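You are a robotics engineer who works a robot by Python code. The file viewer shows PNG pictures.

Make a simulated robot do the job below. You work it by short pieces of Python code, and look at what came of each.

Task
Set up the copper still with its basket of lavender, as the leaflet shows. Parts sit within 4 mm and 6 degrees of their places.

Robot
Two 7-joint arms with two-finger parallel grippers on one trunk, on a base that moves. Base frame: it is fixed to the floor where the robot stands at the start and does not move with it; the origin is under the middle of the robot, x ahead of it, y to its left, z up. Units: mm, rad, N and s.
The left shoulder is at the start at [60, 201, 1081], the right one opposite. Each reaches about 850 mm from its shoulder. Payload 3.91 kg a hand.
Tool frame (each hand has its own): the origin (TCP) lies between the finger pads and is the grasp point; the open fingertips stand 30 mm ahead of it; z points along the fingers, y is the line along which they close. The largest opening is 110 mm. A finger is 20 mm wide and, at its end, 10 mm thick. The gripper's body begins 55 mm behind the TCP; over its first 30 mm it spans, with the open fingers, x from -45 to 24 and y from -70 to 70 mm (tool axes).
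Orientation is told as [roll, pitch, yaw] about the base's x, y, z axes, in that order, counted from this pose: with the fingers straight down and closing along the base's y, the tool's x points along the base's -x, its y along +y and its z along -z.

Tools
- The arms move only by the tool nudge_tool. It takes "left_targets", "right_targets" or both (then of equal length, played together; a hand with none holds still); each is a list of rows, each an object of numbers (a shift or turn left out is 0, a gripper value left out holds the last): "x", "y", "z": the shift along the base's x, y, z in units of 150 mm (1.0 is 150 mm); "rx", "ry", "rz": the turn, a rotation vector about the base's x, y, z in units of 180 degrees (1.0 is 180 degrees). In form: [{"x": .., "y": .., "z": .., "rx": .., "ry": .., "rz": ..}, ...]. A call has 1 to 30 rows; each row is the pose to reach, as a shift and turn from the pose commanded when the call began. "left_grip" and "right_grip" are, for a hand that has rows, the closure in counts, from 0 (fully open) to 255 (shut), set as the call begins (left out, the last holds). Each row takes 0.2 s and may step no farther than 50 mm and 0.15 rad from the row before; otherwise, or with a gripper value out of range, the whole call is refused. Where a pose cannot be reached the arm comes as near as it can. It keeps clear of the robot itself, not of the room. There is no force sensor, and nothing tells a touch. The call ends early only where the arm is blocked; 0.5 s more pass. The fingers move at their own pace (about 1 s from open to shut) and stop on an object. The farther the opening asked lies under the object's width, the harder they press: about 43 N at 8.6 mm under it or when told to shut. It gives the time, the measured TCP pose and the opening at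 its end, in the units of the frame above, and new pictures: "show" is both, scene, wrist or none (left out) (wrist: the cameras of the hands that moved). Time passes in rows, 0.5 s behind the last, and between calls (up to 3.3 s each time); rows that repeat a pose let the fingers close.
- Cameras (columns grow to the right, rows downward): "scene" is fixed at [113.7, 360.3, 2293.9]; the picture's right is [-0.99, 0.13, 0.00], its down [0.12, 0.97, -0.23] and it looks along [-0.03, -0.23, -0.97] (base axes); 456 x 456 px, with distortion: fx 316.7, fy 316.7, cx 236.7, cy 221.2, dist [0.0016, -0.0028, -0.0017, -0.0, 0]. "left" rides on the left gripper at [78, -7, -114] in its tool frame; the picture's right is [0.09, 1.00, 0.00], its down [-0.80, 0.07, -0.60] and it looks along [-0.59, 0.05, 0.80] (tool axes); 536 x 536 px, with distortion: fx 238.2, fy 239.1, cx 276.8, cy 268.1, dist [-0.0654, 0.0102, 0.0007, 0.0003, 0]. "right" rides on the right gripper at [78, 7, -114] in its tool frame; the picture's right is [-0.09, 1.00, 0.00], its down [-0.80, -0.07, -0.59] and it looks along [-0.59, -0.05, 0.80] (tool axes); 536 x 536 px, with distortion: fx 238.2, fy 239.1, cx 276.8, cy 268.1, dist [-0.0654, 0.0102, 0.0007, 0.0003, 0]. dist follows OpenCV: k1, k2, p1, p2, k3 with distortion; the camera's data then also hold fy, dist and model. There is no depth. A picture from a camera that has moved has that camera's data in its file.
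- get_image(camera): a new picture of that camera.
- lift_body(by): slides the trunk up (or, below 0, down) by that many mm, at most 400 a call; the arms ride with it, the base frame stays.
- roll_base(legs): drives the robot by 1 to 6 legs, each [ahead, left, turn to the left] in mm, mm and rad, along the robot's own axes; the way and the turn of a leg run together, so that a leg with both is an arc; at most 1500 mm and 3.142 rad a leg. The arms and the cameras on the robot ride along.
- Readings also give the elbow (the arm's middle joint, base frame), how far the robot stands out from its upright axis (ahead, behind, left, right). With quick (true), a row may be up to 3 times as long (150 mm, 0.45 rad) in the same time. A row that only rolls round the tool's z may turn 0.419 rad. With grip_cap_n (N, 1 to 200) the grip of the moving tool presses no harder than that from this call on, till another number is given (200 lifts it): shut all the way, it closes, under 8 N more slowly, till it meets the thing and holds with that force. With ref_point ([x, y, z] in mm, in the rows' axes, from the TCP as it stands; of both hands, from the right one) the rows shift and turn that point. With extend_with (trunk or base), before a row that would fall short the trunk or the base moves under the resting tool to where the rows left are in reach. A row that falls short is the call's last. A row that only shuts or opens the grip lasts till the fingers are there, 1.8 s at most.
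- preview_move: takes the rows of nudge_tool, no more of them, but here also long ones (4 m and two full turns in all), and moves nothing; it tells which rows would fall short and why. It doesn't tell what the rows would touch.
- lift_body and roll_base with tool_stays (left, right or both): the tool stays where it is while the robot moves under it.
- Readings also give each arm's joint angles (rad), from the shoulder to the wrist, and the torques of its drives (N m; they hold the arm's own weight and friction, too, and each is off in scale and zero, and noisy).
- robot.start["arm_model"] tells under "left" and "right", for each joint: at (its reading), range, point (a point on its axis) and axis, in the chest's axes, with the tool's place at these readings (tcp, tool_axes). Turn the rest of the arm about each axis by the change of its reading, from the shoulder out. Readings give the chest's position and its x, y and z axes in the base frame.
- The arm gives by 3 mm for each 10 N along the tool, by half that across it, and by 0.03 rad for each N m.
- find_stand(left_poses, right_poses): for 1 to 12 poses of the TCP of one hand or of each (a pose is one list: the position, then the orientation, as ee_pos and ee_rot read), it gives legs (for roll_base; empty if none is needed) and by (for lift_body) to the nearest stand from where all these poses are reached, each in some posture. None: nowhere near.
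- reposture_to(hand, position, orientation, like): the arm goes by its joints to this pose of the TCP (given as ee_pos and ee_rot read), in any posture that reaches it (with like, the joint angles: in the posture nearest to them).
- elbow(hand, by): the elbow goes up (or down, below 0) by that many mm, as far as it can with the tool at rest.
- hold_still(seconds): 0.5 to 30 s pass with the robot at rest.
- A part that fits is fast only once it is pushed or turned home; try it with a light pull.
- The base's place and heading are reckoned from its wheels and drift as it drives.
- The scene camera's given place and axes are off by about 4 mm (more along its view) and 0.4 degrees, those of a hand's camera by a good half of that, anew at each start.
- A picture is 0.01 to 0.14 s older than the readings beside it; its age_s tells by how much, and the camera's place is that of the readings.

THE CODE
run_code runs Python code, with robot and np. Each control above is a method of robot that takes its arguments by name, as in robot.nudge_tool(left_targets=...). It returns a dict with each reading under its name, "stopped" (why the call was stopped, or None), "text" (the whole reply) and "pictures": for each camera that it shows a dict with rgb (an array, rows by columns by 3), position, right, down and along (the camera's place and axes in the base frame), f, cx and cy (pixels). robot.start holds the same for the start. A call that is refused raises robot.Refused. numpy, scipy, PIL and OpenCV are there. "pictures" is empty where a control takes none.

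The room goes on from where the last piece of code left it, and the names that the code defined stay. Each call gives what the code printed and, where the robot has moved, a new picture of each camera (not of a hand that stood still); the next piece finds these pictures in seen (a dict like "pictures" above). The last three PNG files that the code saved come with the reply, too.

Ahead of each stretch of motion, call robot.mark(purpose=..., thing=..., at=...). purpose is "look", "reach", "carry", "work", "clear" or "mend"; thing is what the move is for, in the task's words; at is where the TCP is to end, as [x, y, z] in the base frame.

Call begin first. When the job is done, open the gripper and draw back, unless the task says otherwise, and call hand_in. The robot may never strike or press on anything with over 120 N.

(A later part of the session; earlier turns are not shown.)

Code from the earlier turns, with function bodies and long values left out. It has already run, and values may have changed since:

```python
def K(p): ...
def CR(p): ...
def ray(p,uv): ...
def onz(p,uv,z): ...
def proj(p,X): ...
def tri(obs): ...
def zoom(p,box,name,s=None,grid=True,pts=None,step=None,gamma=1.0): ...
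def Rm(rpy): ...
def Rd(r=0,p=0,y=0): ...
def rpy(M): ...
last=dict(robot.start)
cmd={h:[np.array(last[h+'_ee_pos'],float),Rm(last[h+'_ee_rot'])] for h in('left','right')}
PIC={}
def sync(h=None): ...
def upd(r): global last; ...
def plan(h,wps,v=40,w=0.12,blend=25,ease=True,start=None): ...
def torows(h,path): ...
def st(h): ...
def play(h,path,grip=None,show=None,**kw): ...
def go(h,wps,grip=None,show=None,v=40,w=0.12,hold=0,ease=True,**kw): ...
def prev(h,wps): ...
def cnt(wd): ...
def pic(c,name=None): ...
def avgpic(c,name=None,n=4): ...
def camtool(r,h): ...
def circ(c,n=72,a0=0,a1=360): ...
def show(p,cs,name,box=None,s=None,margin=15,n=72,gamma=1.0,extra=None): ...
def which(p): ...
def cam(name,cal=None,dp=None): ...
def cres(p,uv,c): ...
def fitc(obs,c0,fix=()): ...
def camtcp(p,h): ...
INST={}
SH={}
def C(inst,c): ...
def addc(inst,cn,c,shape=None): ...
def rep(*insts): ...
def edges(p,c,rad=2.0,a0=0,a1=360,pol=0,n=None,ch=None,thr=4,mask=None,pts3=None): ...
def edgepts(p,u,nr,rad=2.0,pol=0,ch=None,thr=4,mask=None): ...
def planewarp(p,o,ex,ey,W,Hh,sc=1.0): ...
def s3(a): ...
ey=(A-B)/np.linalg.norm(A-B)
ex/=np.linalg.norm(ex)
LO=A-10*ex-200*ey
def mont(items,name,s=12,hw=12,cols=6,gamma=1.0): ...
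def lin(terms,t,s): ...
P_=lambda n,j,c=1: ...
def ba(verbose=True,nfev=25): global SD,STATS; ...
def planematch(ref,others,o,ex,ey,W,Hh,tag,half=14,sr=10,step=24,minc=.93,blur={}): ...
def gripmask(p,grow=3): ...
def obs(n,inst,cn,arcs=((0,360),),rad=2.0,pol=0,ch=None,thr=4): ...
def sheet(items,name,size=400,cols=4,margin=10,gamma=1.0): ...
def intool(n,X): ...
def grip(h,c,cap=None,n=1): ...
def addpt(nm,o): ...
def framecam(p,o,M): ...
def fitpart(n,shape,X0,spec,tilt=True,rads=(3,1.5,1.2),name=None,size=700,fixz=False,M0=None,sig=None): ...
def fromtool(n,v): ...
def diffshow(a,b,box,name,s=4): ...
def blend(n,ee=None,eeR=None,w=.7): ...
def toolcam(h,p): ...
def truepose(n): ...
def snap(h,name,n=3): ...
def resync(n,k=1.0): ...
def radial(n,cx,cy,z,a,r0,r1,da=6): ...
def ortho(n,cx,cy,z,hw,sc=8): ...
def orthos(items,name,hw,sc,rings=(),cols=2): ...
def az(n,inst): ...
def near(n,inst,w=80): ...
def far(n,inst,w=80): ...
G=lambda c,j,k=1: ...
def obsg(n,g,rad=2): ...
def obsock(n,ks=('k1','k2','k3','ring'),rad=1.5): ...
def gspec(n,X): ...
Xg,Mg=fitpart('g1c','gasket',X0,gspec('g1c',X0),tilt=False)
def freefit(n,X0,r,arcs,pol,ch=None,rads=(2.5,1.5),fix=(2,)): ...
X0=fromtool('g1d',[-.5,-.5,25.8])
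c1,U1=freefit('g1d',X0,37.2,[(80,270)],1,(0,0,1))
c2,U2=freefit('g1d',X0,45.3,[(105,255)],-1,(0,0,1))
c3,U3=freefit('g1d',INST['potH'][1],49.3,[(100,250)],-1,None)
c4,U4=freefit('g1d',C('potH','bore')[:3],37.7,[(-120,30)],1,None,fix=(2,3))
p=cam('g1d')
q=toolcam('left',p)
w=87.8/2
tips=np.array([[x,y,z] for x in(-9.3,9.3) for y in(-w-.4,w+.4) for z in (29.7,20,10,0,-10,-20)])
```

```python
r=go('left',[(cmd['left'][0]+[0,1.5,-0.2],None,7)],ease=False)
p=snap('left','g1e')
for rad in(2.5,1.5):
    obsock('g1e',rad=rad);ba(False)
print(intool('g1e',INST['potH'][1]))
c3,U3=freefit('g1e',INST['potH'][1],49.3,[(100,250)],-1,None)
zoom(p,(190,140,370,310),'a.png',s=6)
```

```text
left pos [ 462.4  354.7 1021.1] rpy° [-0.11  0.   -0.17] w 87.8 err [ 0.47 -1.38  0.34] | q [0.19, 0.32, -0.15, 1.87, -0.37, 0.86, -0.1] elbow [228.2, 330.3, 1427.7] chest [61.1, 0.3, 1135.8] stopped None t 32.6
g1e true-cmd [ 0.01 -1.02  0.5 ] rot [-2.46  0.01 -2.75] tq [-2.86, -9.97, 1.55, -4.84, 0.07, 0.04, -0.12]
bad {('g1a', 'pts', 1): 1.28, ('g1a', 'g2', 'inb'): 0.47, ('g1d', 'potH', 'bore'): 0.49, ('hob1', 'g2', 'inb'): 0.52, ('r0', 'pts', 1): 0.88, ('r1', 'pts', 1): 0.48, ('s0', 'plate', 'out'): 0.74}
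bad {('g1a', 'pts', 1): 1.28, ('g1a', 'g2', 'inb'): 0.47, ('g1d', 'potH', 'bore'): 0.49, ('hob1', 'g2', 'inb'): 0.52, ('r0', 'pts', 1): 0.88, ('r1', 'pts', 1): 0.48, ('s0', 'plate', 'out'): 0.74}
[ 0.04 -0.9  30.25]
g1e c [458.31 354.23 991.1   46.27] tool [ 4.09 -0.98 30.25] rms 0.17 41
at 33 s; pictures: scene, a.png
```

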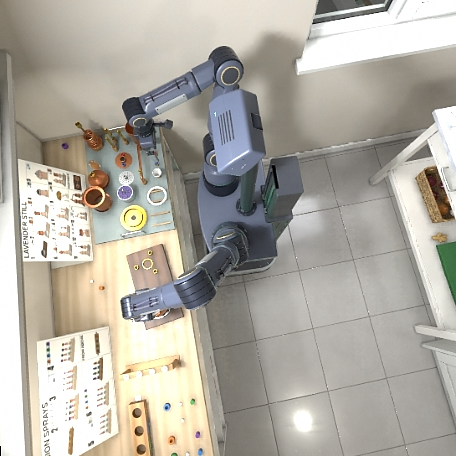

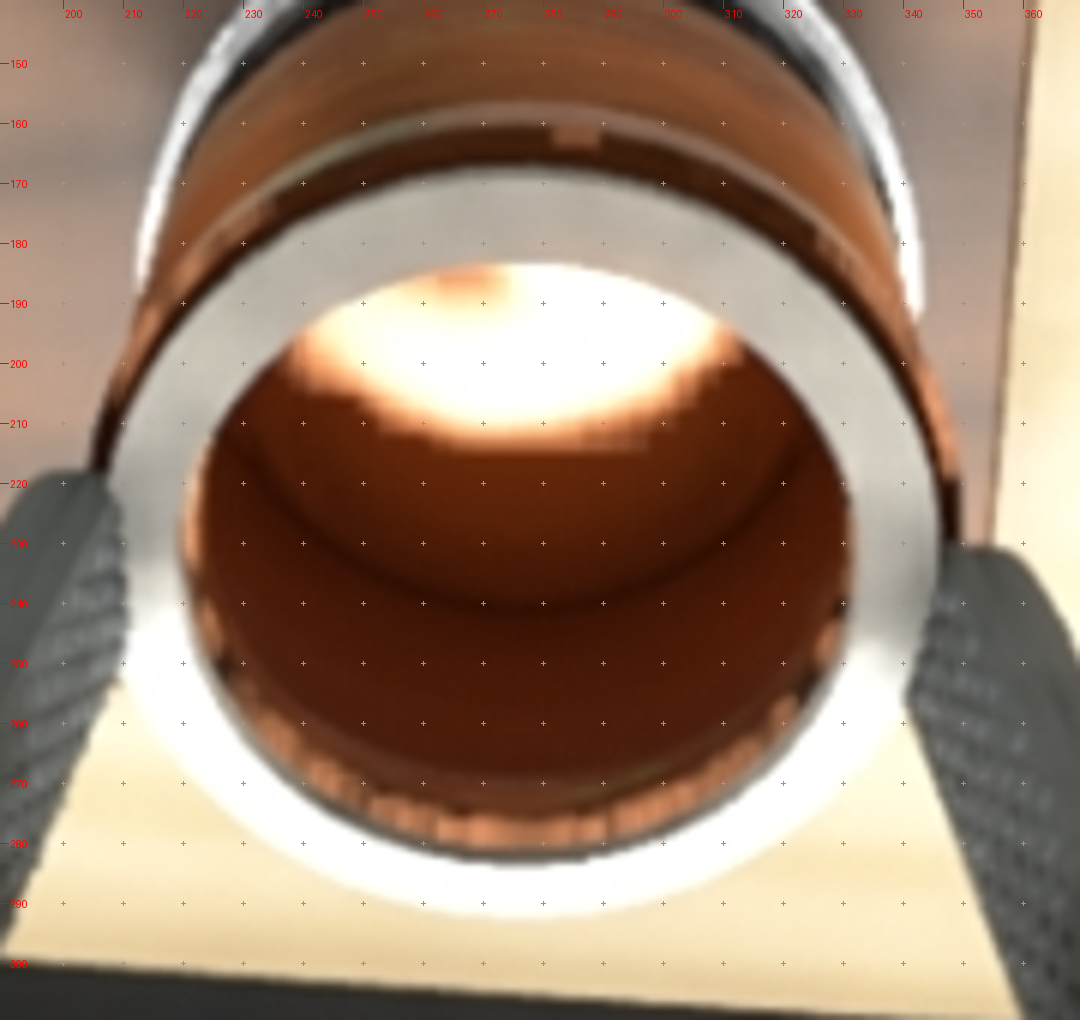

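```python
robot.mark(purpose='clear',thing='first gasket',at=cmd['left'][0].tolist())
r=grip('left',0)
p=snap('left','g1f')
X0=INST['potH'][1]+[0,0,-3];Xg,Mg=fitpart('g1f','gasket',X0,gspec('g1f',X0),name='a.png');print(Xg-INST['potH'][1])
# column, from the earlier pictures
o1=np.array([(120,15),(200,130),(320,242),(420,289),(500,299),(600,268),(668,180),(688,40)])/3-.5
o2=np.array([(497,585),(565,516),(634,582),(566,648)])/6+[0,100]-.5
c=fitc([('leaf2',o1),('s3',o2),('pot1',s3([(600,745),(680,775),(722,830),(725,890)]))],[680,-140,970,49]);print(c)
addc('col','top',c[0]);SH[('col','bore')]=np.array([-6.5,38.]);SH[('col','seat')]=np.array([-6.5,46.9])
sheet([('leaf2','col'),('pot1','col'),('s3','col')],'b.png',size=550,margin=20)
zoom(PIC['s3'],(70,110,180,250),'c.png',s=9)
```

```text
left pos [ 462.5  355.2 1021.4] rpy° [-0.11  0.06 -0.17] w 109.7 err [ 0.57 -0.88  0.64] | q [0.2, 0.32, -0.15, 1.87, -0.37, 0.87, -0.11] elbow [228.2, 330.3, 1427.7] chest [61.1, 0.3, 1135.8] stopped None t 33.4
g1f true-cmd [ 0.16 -0.57  0.82] rot [-2.53  1.06 -2.64] tq [-3.16, -9.89, 1.6, -4.61, -0.01, -0.06, -0.09]
g1f gasket world [462.81 354.5  988.15] tool [-0.76 -0.93 33.43] axis [  1.91   3.56 999.99] med 0.08 {'out': 87, 'in': 70}
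[ 0.45  0.21 -2.95]
(array([ 686.04, -135.94,  964.31,   51.65]), 0.78)
at 33 s; pictures: scene, left, a.png, b.png, c.png
```

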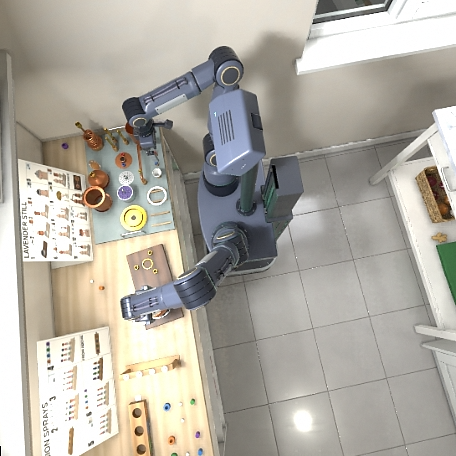

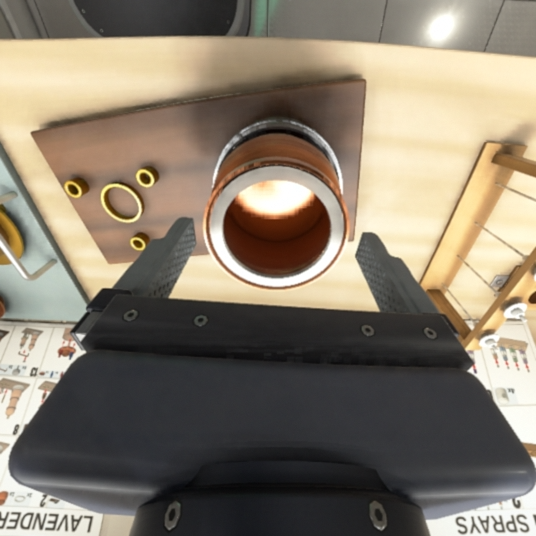

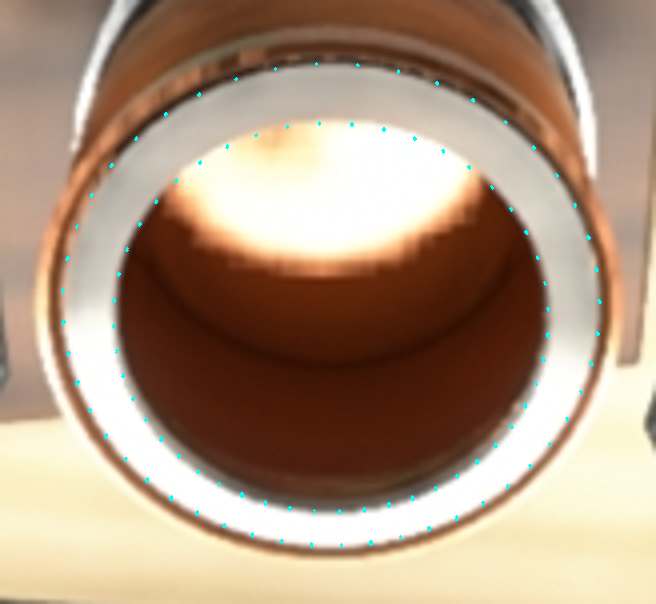

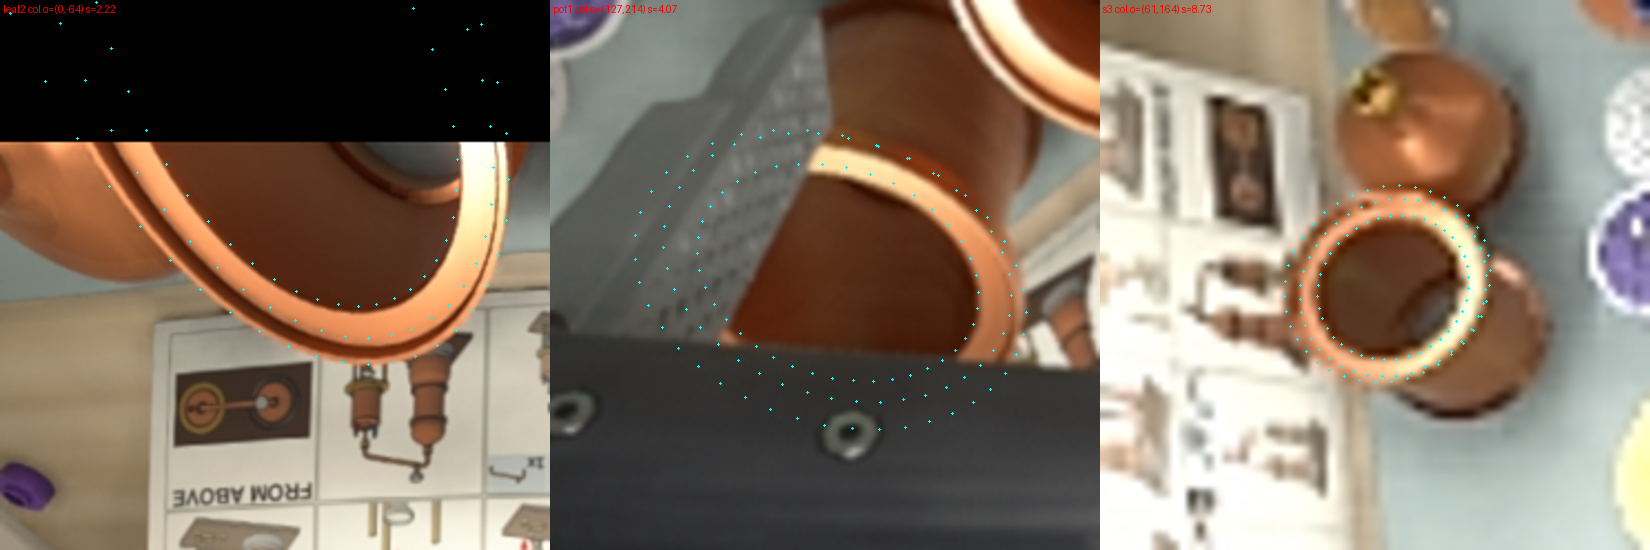

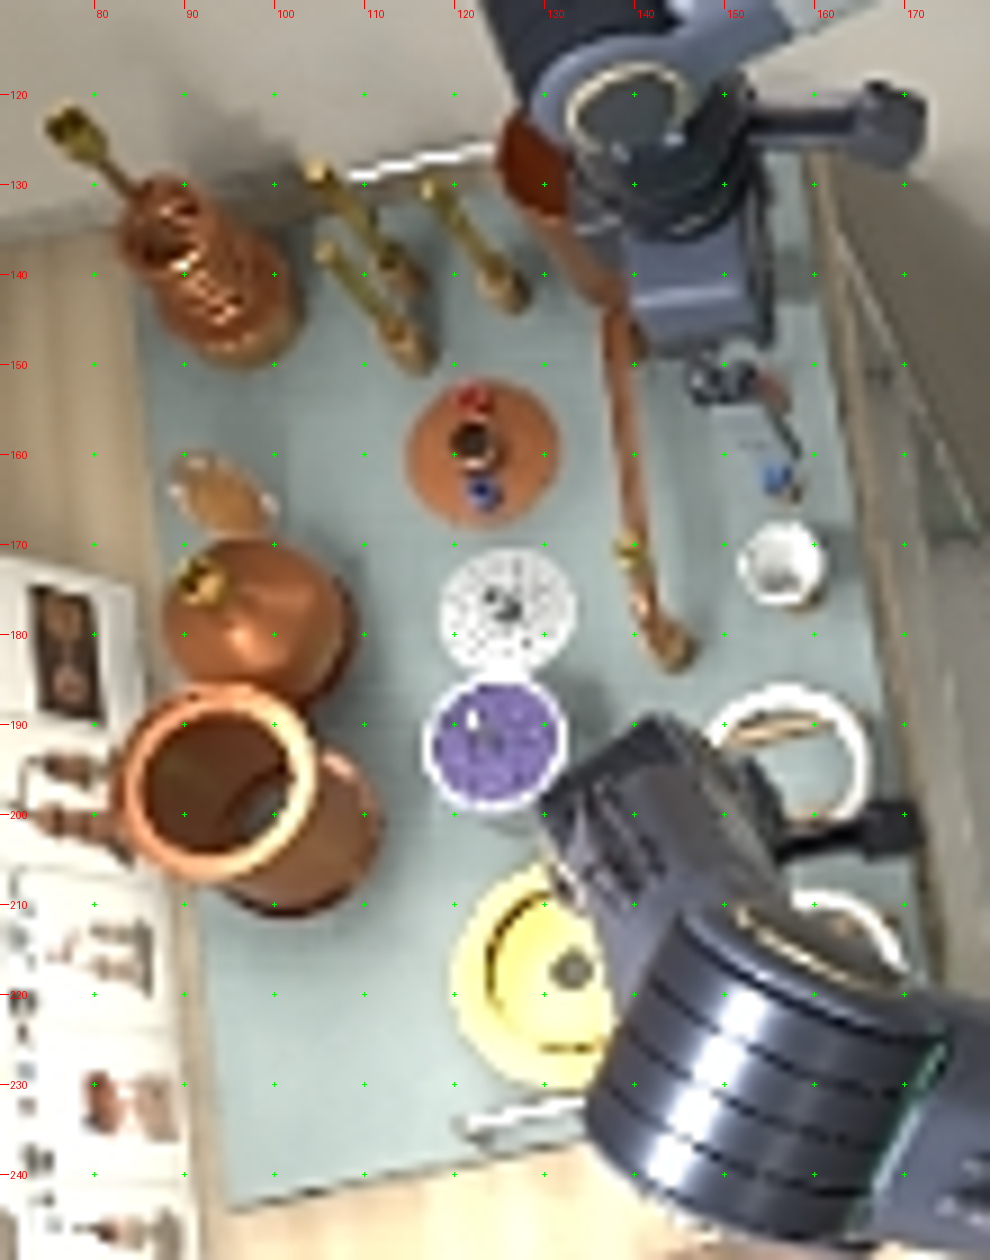

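```python
INST['col'][1]=np.array([684,-135,972.]);SH[('col','top')]=np.array([0,49.3])
INST['g1H']=['gasket',Xg.copy()]
obs('g1f','g1H','out',pol=-1,ch=(0,0,1),rad=1.5);obs('g1f','g1H','in',pol=1,ch=(0,0,1),rad=1.5);obsock('g1f');obs('g1f','potH','top',rad=1.5);ba(False)
resync('g1f',.7)
c0=cmd['left'][0].copy();Rc=Rd(0,-15,-40)
prev('left',[([675,-128,1050],Rc),([684,-135,980],None)])
robot.mark(purpose='reach',thing='copper column',at=[682,-133,982])
r=go('left',[(c0+[0,0,30],None,30),([675,-128,1055],Rc)])
p=snap('left','col1');zoom(p,(0,0,536,320),'a.png',s=3);PIC['s4']=avgpic('scene',n=6)
```

```text
few edges g1f k3 out
few edges g1f k3 in
bad {('g1a', 'pts', 1): 1.31, ('g1a', 'g2', 'inb'): 0.47, ('g1c', 'potH', 'top'): 0.47, ('g1d', 'potH', 'bore'): 0.47, ('hob1', 'g2', 'inb'): 0.52, ('r0', 'pts', 1): 0.88, ('r1', 'pts', 1): 0.49, ('s0', 'plate', 'out'): 0.74}
resync [ 0.11 -0.27  0.6 ] [-2.08 -0.24 -1.12]
every row is in reach
left pos [ 674.7 -128.3 1055. ] rpy° [ -0.11 -14.78 -39.76] w 109.7 err [-0.3 -0.3  0. ] | q [-0.49, 1.2, 0.18, 0.76, -0.47, 1.15, 0.0] elbow [396.0, 106.7, 1303.3] chest [62.1, -1.9, 1136.0] stopped None t 37.6
col1 true-cmd [-0.63  0.18 -0.7 ] rot [0.96 4.77 2.94] tq [-5.68, -19.07, 2.2, -5.78, 0.03, -0.42, -0.09]
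at 38 s; pictures: scene, left, a.png
```

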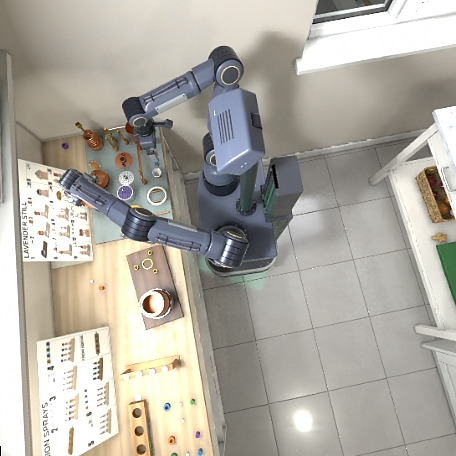

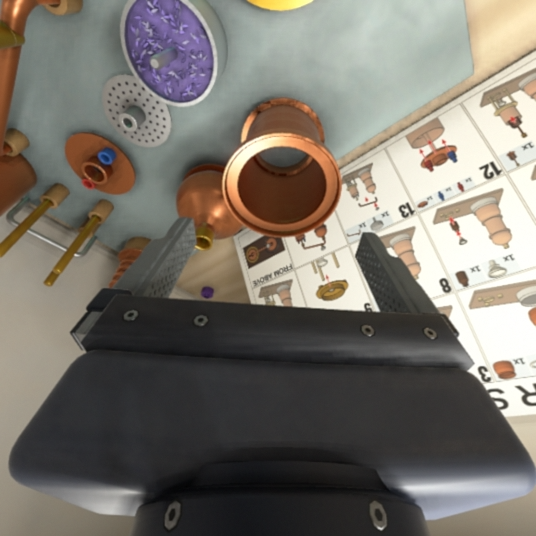

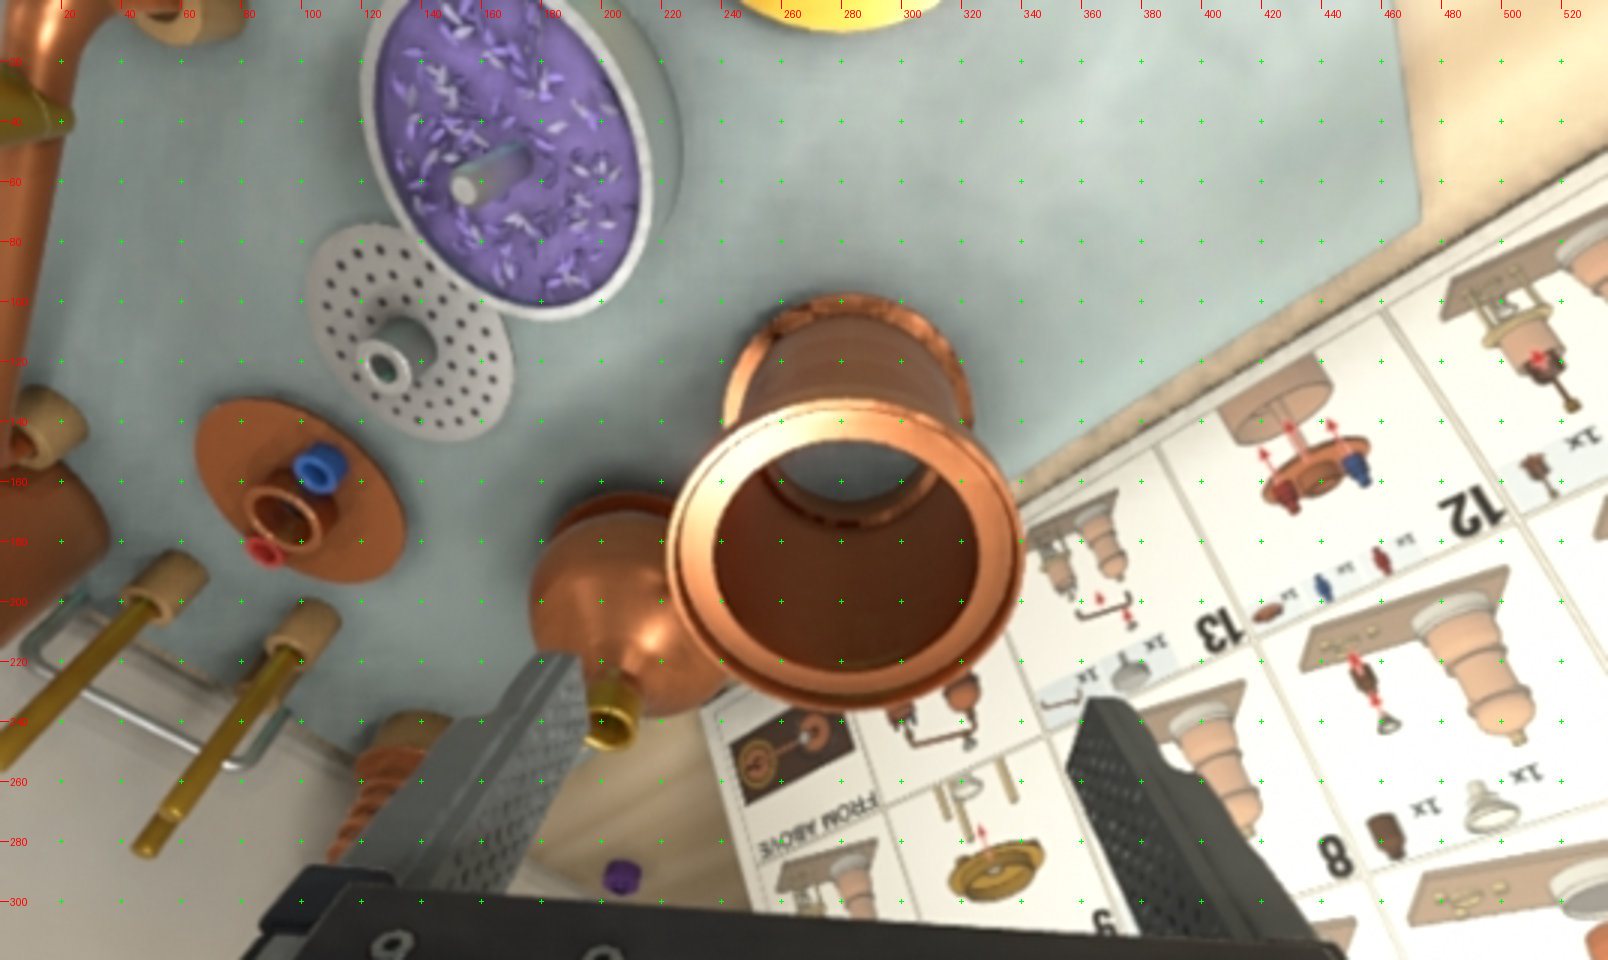

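```python
planematch('leaf2',['col1'],LO,ex,ey,430,300,'lf',minc=.95)
c=fitc([('leaf2',o1),('col1',s3([(667,555),(845,398),(1026,555),(845,712),(725,437),(970,665)]))],[680,-140,970,49]);print(c)
INST['col'][1]=c[0][:3].copy();SH[('col','top')]=np.array([0,c[0][3]]);SH[('col','bore')]=np.array([-6.5,38.5])
for rad in(3,1.5):
    for n in('leaf2','col1','pot1'):
        obs(n,'col','top',far(n,'col',110),pol=0,rad=rad);obs(n,'col','bore',pol=1,rad=rad)
    obs('col1','col','seat',far('col1','col',70),pol=-1,rad=rad)
    obs('col1','basket','rim',pol=-1,rad=rad)
    ba(False)
c=fitc([('col1',s3([(305,295),(370,225),(514,365),(445,441),(345,385)])),('r1',np.array([(937,808),(1050,712),(1166,808),(1052,905)])/7+[130,140]-.5),('pot1',s3([(243,660),(345,751),(393,715)]))],[570,-240,865,35]);print(c);addc('sieve','out',c[0])
X,e=tri([(cam('col1'),s3((384,368))),(cam('r1'),np.array((1052,854))/7+[130,140]-.5),(cam('pot1'),s3((290,714)))]);print('knob',X,e);addc('sieve','knob',np.r_[X,9]);SH[('sieve','kin')]=SH[('sieve','knob')]-[0,4]
X,e=tri([(cam('col1'),s3((463,190))),(cam('r1'),np.array((1376,928))/7+[130,140]-.5),(cam('pot1'),s3((289,636))),(cam('pot2'),(26.8,252.5))]);print('stem',X,e);addc('basket','stem',np.r_[X,3.5])
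cx,cy=INST['col'][1][:2]
c=fitc([('col1',s3([(722,410),(760,328),(845,292),(935,328),(974,410)]))],[cx,cy,865,46],fix=(0,1));print('foot',c)
c=fitc([('col1',s3([(780,470),(845,501),(915,468)]))],[cx,cy,865,35],fix=(0,1,2));print('ledge in',c)
rep('col','basket','sieve')
sheet([('col1','col'),('leaf2','col'),('col1','basket'),('col1','sieve'),('pot1','sieve'),('pot2','basket')],'a.png',size=550,cols=3)
```

```text
{'col1': 14}
(array([ 686.61, -135.45,  965.36,   50.73]), 0.8)
few edges pot1 col top
bad {('col1', 'col', 'top'): 0.92, ('g1a', 'pts', 1): 1.32, ('g1a', 'g2', 'inb'): 0.5, ('g1c', 'potH', 'top'): 0.47, ('g1d', 'potH', 'bore'): 0.48, ('hob1', 'g2', 'inb'): 0.52, ('r0', 'pts', 1): 0.88, ('r1', 'pts', 1): 0.49, ('s0', 'plate', 'out'): 0.74}
few edges pot1 col top
bad {('g1a', 'pts', 1): 1.31, ('g1a', 'g2', 'inb'): 0.48, ('g1c', 'potH', 'top'): 0.47, ('g1d', 'potH', 'bore'): 0.47, ('hob1', 'g2', 'inb'): 0.52, ('r0', 'pts', 1): 0.88, ('r1', 'pts', 1): 0.49, ('s0', 'plate', 'out'): 0.74}
(array([ 571.75, -245.6 ,  862.88,   35.7 ]), 0.42)
knob [ 571.95 -245.6   886.31] [[0.2, 0.0], [0.0, -0.1], [-0.2, 0.2]]
stem [ 566.5 -156.1  942.1] [[0.4, 0.2], [-0.2, -0.1], [0.8, -0.8], [-1.5, 1.0]]
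foot (array([ 685.56, -133.23,  875.57,   45.89]), 0.43)
ledge in (array([ 685.56, -133.23,  865.  ,   31.5 ]), 0.56)
col xy [ 685.56 -133.23] sd [0.58 0.58] {'top': (969.1, 49.5), 'bore': (963.6, 37.6), 'seat': (963.1, 47.0)}
basket xy [ 566.56 -155.52] sd [0.5  0.49] {'rim': (911.4, 35.8), 'stem': (942.1, 3.5)}
sieve xy [ 571.75 -245.6 ] sd [0. 0.] {'out': (862.9, 35.7), 'knob': (886.3, 9.0), 'kin': (886.3, 5.0)}
at 38 s; pictures: a.png
```

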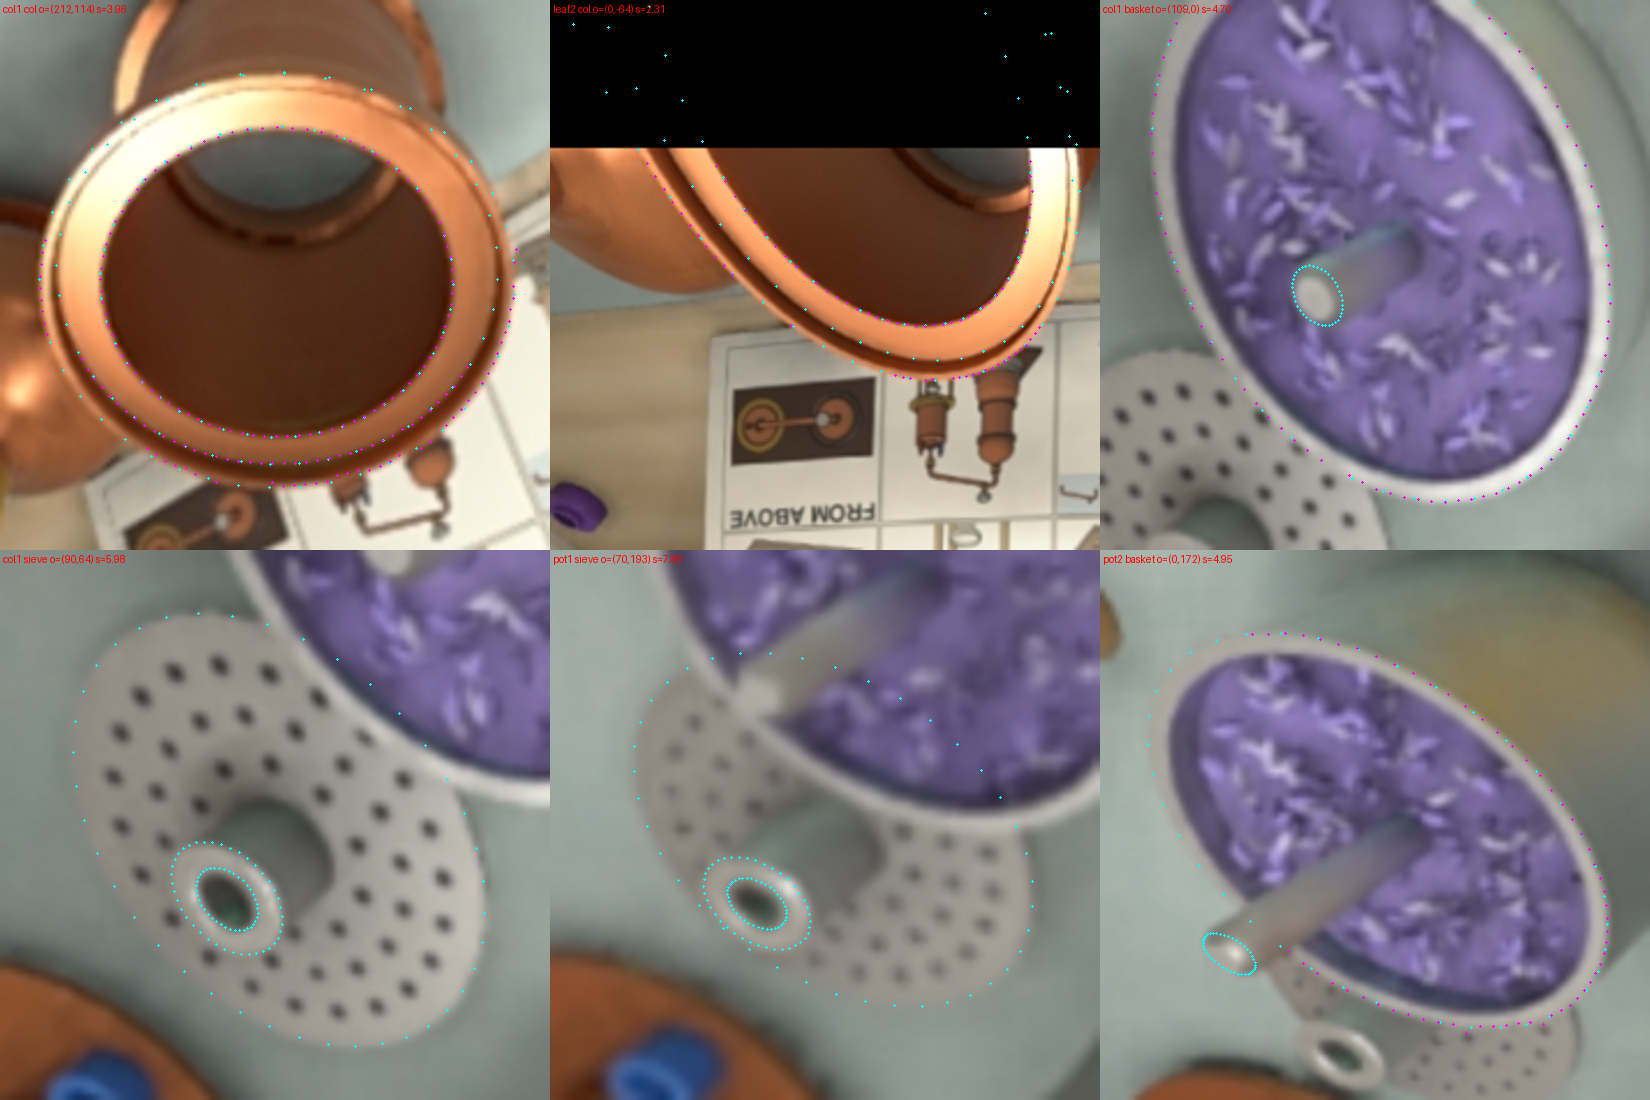

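```python
cx,cy=INST['col'][1][:2]
zoom(cam('col1'),(230,85,335,190),'a.png',s=9,gamma=.8)
zoom(cam('leaf2'),(130,0,245,45),'b.png',s=10,gamma=.7)
zoom(cam('pot1'),(180,200,260,270),'c.png',s=10,gamma=.7)
for z in(860,865,870,875,880):
    f=lambda n,u: np.round(np.linalg.norm(onz(cam(n),np.array(u,float),z).reshape(-1,3)[:,:2]-[cx,cy],axis=1),1)
    print(z,'flange',f('col1',s3([(722,410),(760,328),(845,292),(935,328),(974,410)])),f('pot1',s3([(640,637),(742,720)])),'ledge out',f('col1',s3([(762,475),(845,527),(932,472)])),f('leaf2',s3([(455,10),(580,83)])),'in',f('col1',s3([(780,470),(845,501),(915,468)])),f('leaf2',s3([(500,8),(600,50)])))
```

```text
860 flange [48.3 44.1 41.9 42.8 47. ] [38.9 42.2] ledge out [41.7 45.6 39.5] [43.8 41.6] in [34.4 33.8 32.9] [33.8 34.1]
865 flange [47.6 44.7 43.2 43.6 46.4] [41.1 42.9] ledge out [39.9 42.7 37.8] [41.5 40.1] in [32.6 31.2 31.2] [31.7 33. ]
870 flange [46.9 45.5 44.5 44.4 45.9] [43.3 43.7] ledge out [38.1 39.9 36.2] [39.1 38.6] in [30.9 28.5 29.6] [29.7 32. ]
875 flange [46.4 46.2 45.8 45.3 45.5] [45.5 44.7] ledge out [36.4 37.  34.6] [36.8 37.2] in [29.2 25.9 28. ] [27.7 31.1]
880 flange [46.  47.  47.1 46.1 45.1] [47.8 45.9] ledge out [34.9 34.1 33.2] [34.5 35.9] in [27.7 23.2 26.7] [25.7 30.3]
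at 38 s; pictures: a.png, b.png, c.png
```

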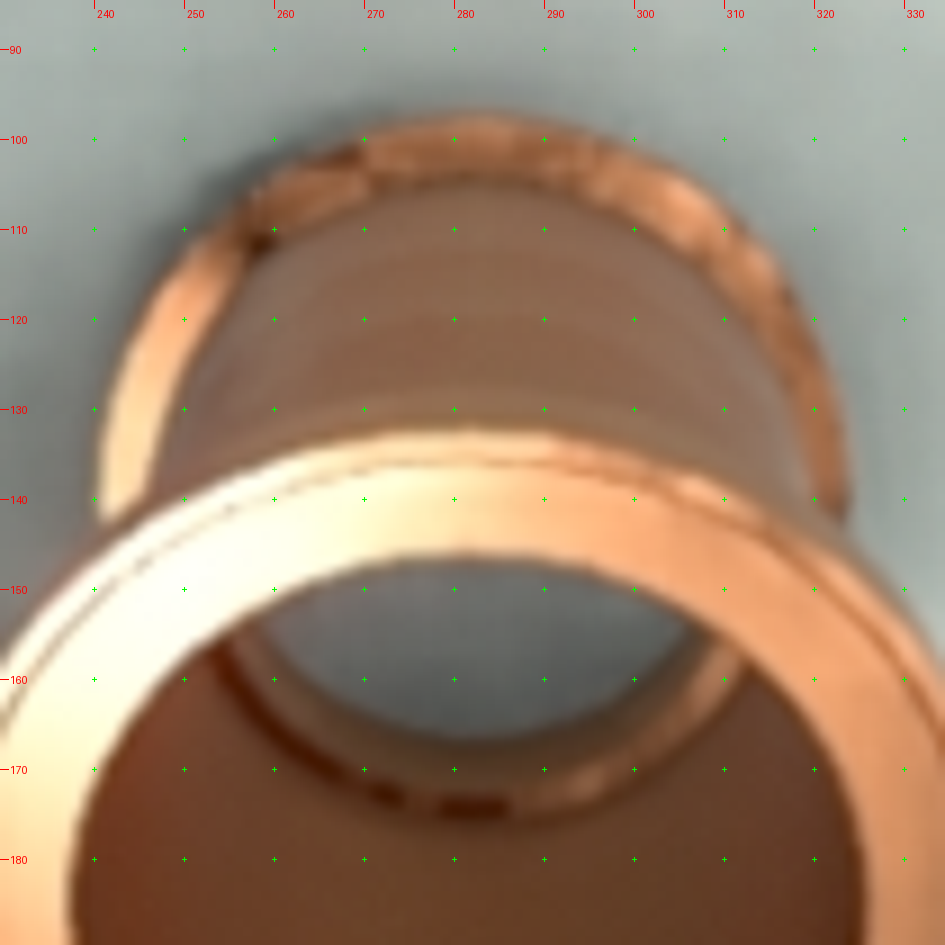

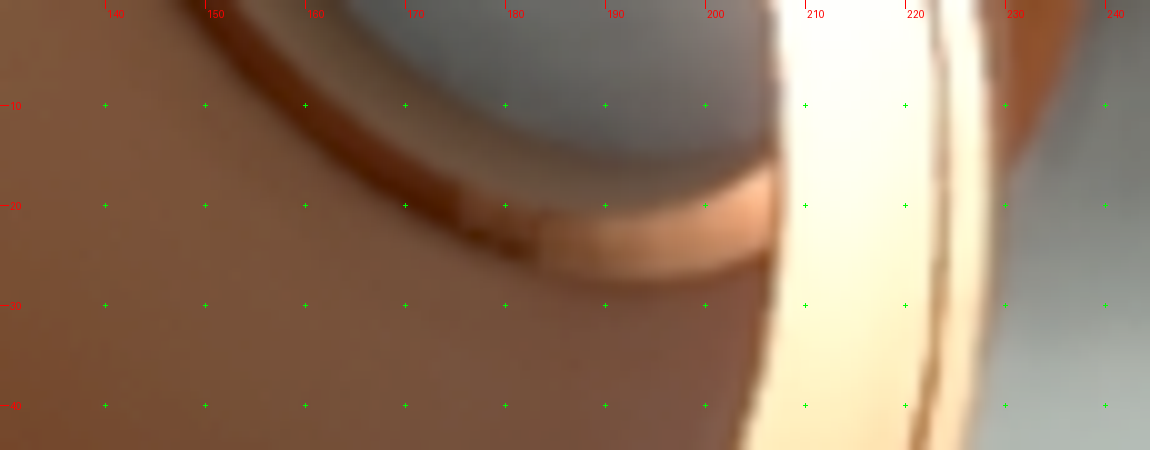

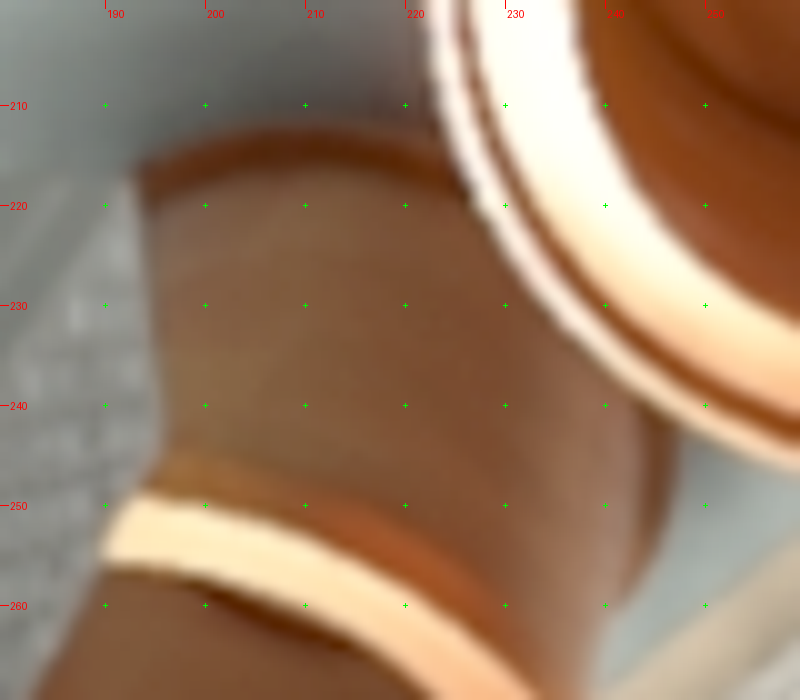

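```python
SH[('col','foot')]=np.array([874-INST['col'][1][2],45.6])
resync('col1')
T=np.array([cx,cy,966])-12*Rc[:,2];print(T)
r=go('left',[(T+[0,0,30],None,30),(T,None,20)])
p=snap('left','col2')
for rad in(3,1.5):
    obs('col2','col','top',far('col2','col',110),rad=rad);obs('col2','col','bore',pol=1,rad=rad);obs('col2','basket','rim',pol=-1,rad=rad)
    if rad<2: planematch('leaf2',['col2'],LO,ex,ey,430,300,'lf',minc=.95)
    ba(False)
print(intool('col2',INST['col'][1]),intool('col2',INST['col'][1]-[0,0,3.4]));rep('col')
zoom(p,(0,0,536,320),'a.png',s=3)
```

```text
resync [ 0.34  0.75 -0.68] [1.81 3.35 2.57]
[ 683.18 -131.24  977.59]
left pos [ 683.4 -130.6  978.1] rpy° [ -0.17 -14.78 -39.76] w 109.7 err [0.22 0.64 0.51] | q [-0.46, 1.31, 0.16, 0.78, -0.48, 1.01, 0.01] elbow [414.3, 98.5, 1268.5] chest [62.2, -1.9, 1136.0] stopped None t 38.9
col2 true-cmd [-0.26  1.56  0.45] rot [0.59 4.7  3.22] tq [-5.79, -19.64, 2.27, -5.79, -0.09, -0.41, -0.07]
bad {('g1a', 'pts', 1): 1.31, ('g1a', 'g2', 'inb'): 0.48, ('g1c', 'potH', 'top'): 0.47, ('g1d', 'potH', 'bore'): 0.48, ('hob1', 'g2', 'inb'): 0.51, ('r0', 'pts', 1): 0.88, ('r1', 'pts', 1): 0.49, ('s0', 'plate', 'out'): 0.74}
{'col2': 4}
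bad {('g1a', 'pts', 1): 1.31, ('g1a', 'g2', 'inb'): 0.48, ('g1c', 'potH', 'top'): 0.48, ('g1d', 'potH', 'bore'): 0.48, ('hob1', 'g2', 'inb'): 0.51, ('r0', 'pts', 1): 0.88, ('r1', 'pts', 1): 0.49, ('s0', 'plate', 'out'): 0.74}
[-2.77 -0.34 10.46] [-1.91 -0.33 13.75]
col xy [ 685.8  -133.39] sd [0.55 0.54] {'top': (969.0, 49.5), 'bore': (963.4, 37.6), 'seat': (962.9, 47.0), 'foot': (873.8, 45.6)}
at 39 s; pictures: scene, left, a.png
```

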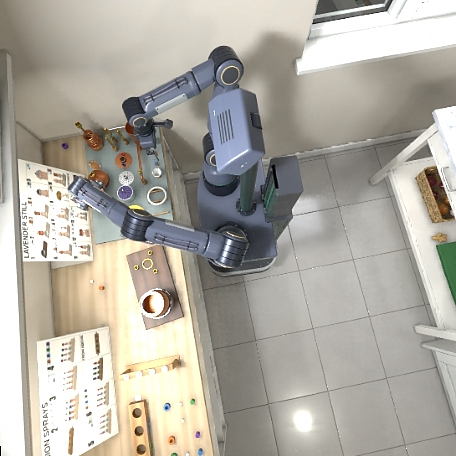

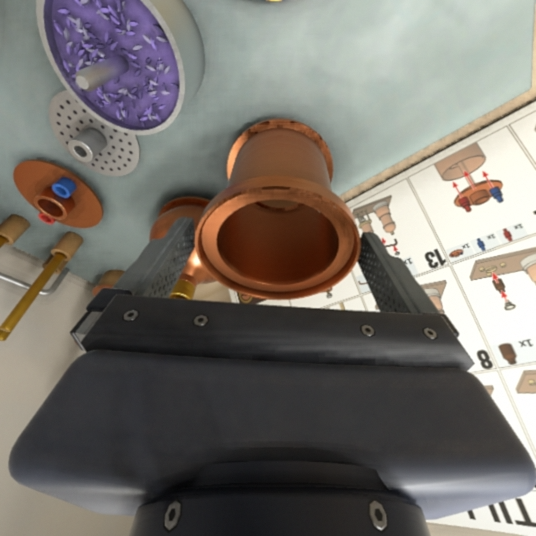

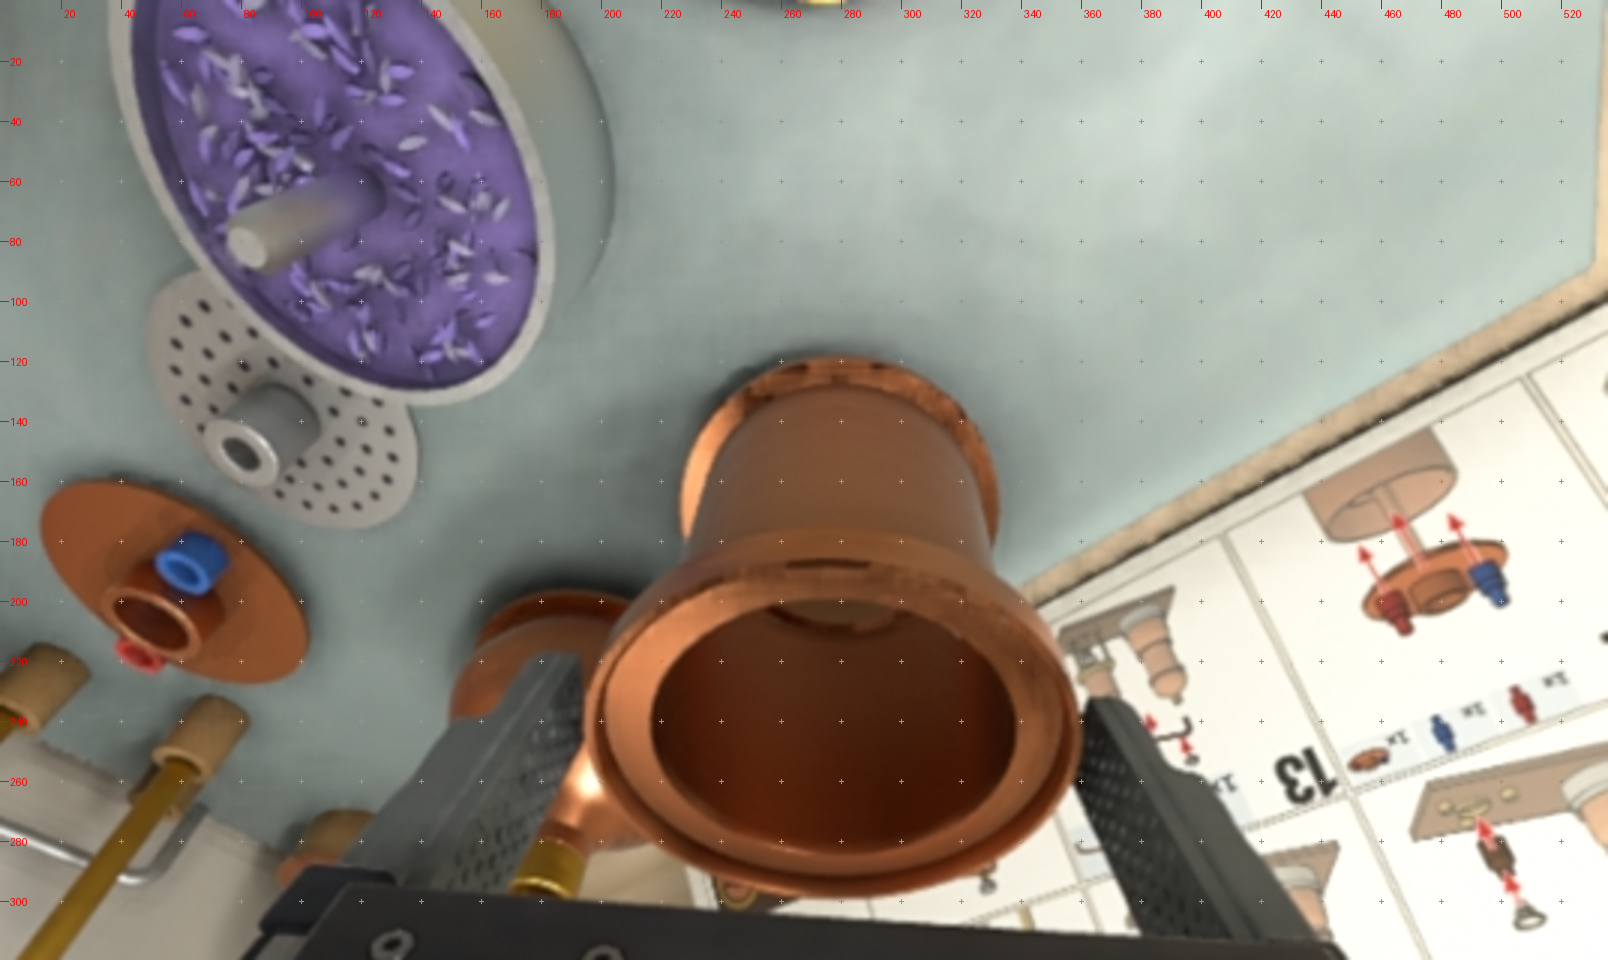

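```python
resync('col2',.7)
r=grip('left',255,cap=200,n=2)
Rp=Rd(0,-15,-5)
vt=np.array([-2.8,0,10.5])
T=np.r_[INST['potH'][1][:2],1086]-Rp@vt;print(T)
robot.mark(purpose='carry',thing='copper column onto the pot',at=T.tolist())
c0=cmd['left'][0].copy()
if 93<last['left_grip_width']<101:
    r=go('left',[(c0+[0,0,40],None,20),([610,20,1110],None),([490,280,1150],Rp),([T[0],T[1],1150],None,30),(T+[0,0,25],None,15)])
    p=snap('left','col3');zoom(p,(130,60,430,320),'a.png',s=4)
```

```text
resync [-0.88  1.09  0.54] [1.26 4.28 2.71]
left pos [ 683.4 -130.9  978.3] rpy° [ -0.11 -14.78 -39.76] w 98.0 err [ 1.1  -0.75  0.16] | q [-0.46, 1.31, 0.16, 0.78, -0.48, 1.01, 0.01] elbow [414.3, 98.5, 1268.5] chest [62.2, -1.9, 1136.0] stopped None t 40.2
[ 457.22  354.83 1095.42]
left pos [ 457.5  351.5 1119. ] rpy° [ -0.11 -14.95  -4.98] w 98.0 err [ 0.28 -3.33 -1.42] | q [0.16, 0.02, -0.13, 1.92, -0.29, 0.87, -0.27] elbow [126.2, 317.4, 1455.2] chest [60.1, 0.5, 1136.3] stopped None t 45.4
col3 true-cmd [-0.16 -2.62 -1.21] rot [-2.07  0.7  -1.19] tq [-2.43, -7.5, 2.5, -6.2, 0.01, -0.5, -0.03]
at 45 s; pictures: scene, left, a.png
```

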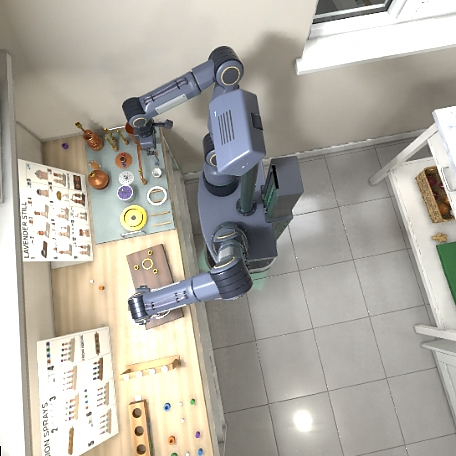

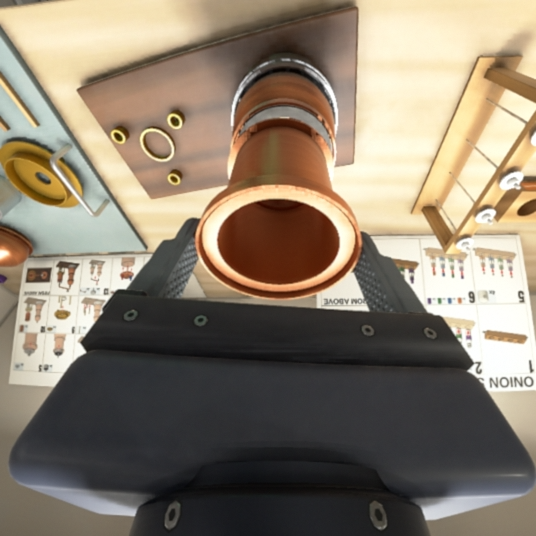

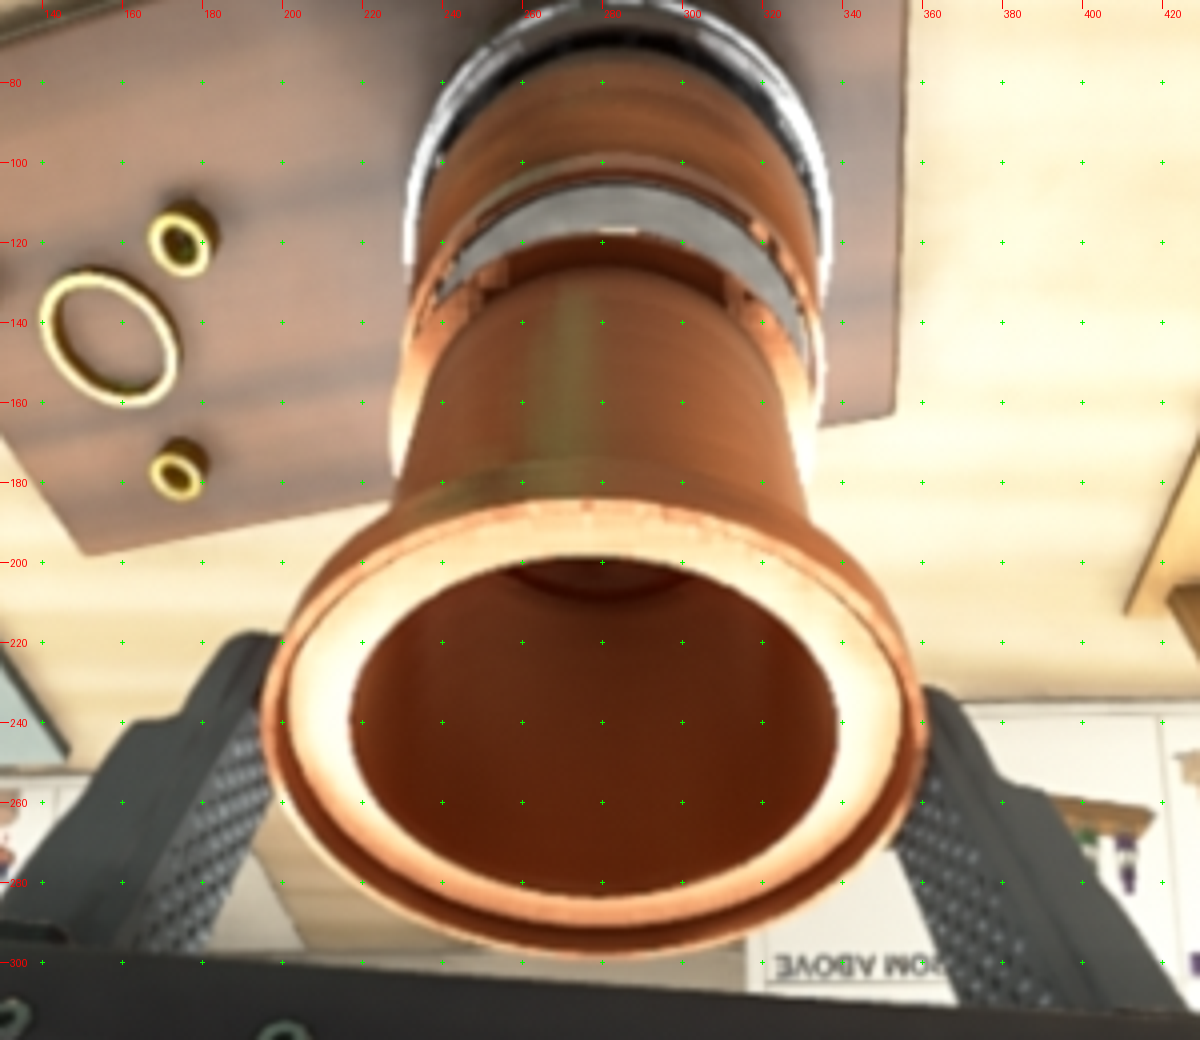

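```python
for rad in(2.5,1.5):
    obsock('col3',rad=rad);obs('col3','g1H','out',near('col3','g1H',60),pol=-1,ch=(0,0,1),rad=rad)
    obs('col1','col','foot',near('col1','col',85),ch=(1,0,-1),pol=-1,rad=rad);obs('col2','col','foot',near('col2','col',85),ch=(1,0,-1),pol=-1,rad=rad)
    ba(False)
rep('col','potH','g1H')
def nearX(n,X,w=80,flip=0):
    d=cam(n)['position'][:2]-np.array(X)[:2];a=np.degrees(np.arctan2(d[1],d[0]))+flip;return ((a-w,a+w),)
X0=fromtool('col3',vt)
spec={'bore':(1,None,None),'seat':(-1,nearX('col3',X0,70,180),None),'foot':(-1,nearX('col3',X0,55),(1,0,-1))}
Xc,Mc=fitpart('col3','col',X0,spec,name='a.png',size=1000)
foot=Xc-Mc[:,2]*109.4;print('spigot',foot,'gasket',INST['g1H'][1],'top err',INST['g1H'][1][:2]-Xc[:2],'foot err',INST['g1H'][1][:2]-foot[:2])
print(truepose('col3')[0]-cmd['left'][0])
zoom(PIC['col3'],(0,125,110,225),'b.png',s=9,gamma=.7)
```

```text
bad {('g1a', 'pts', 1): 1.32, ('g1a', 'g2', 'inb'): 0.49, ('g1c', 'potH', 'top'): 0.48, ('g1d', 'potH', 'bore'): 0.46, ('hob1', 'g2', 'inb'): 0.52, ('r0', 'pts', 1): 0.87, ('r1', 'pts', 1): 0.49, ('s0', 'plate', 'out'): 0.75}
bad {('g1a', 'pts', 1): 1.32, ('g1a', 'g2', 'inb'): 0.49, ('g1c', 'potH', 'top'): 0.48, ('g1d', 'potH', 'bore'): 0.46, ('hob1', 'g2', 'inb'): 0.52, ('r0', 'pts', 1): 0.87, ('r1', 'pts', 1): 0.49, ('s0', 'plate', 'out'): 0.75}
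col xy [ 685.91 -133.51] sd [0.55 0.53] {'top': (968.9, 49.5), 'bore': (963.4, 37.7), 'seat': (962.8, 47.1), 'foot': (875.0, 45.4)}
potH xy [462.75 354.17] sd [0.51 0.49] {'top': (990.9, 49.4), 'bore': (984.4, 37.8), 'seat': (984.4, 46.9)}
g1H xy [462.97 354.48] sd [0.57 0.5 ] {'out': (988.3, 45.6), 'in': (988.3, 37.1), 'outb': (987.6, 45.6), 'inb': (987.6, 37.0)}
col3 col world [ 462.11  352.46 1110.21] tool [-2.39  0.07 10.25] axis [  -1.18    0.96 1000.  ] med 0.26 {'bore': 90, 'seat': 51, 'foot': 27}
spigot [ 462.24  352.36 1000.81] gasket [462.97 354.48 988.27] top err [0.86 2.02] foot err [0.73 2.12]
[-0.06 -1.98 -0.93]
at 45 s; pictures: a.png, b.png
```

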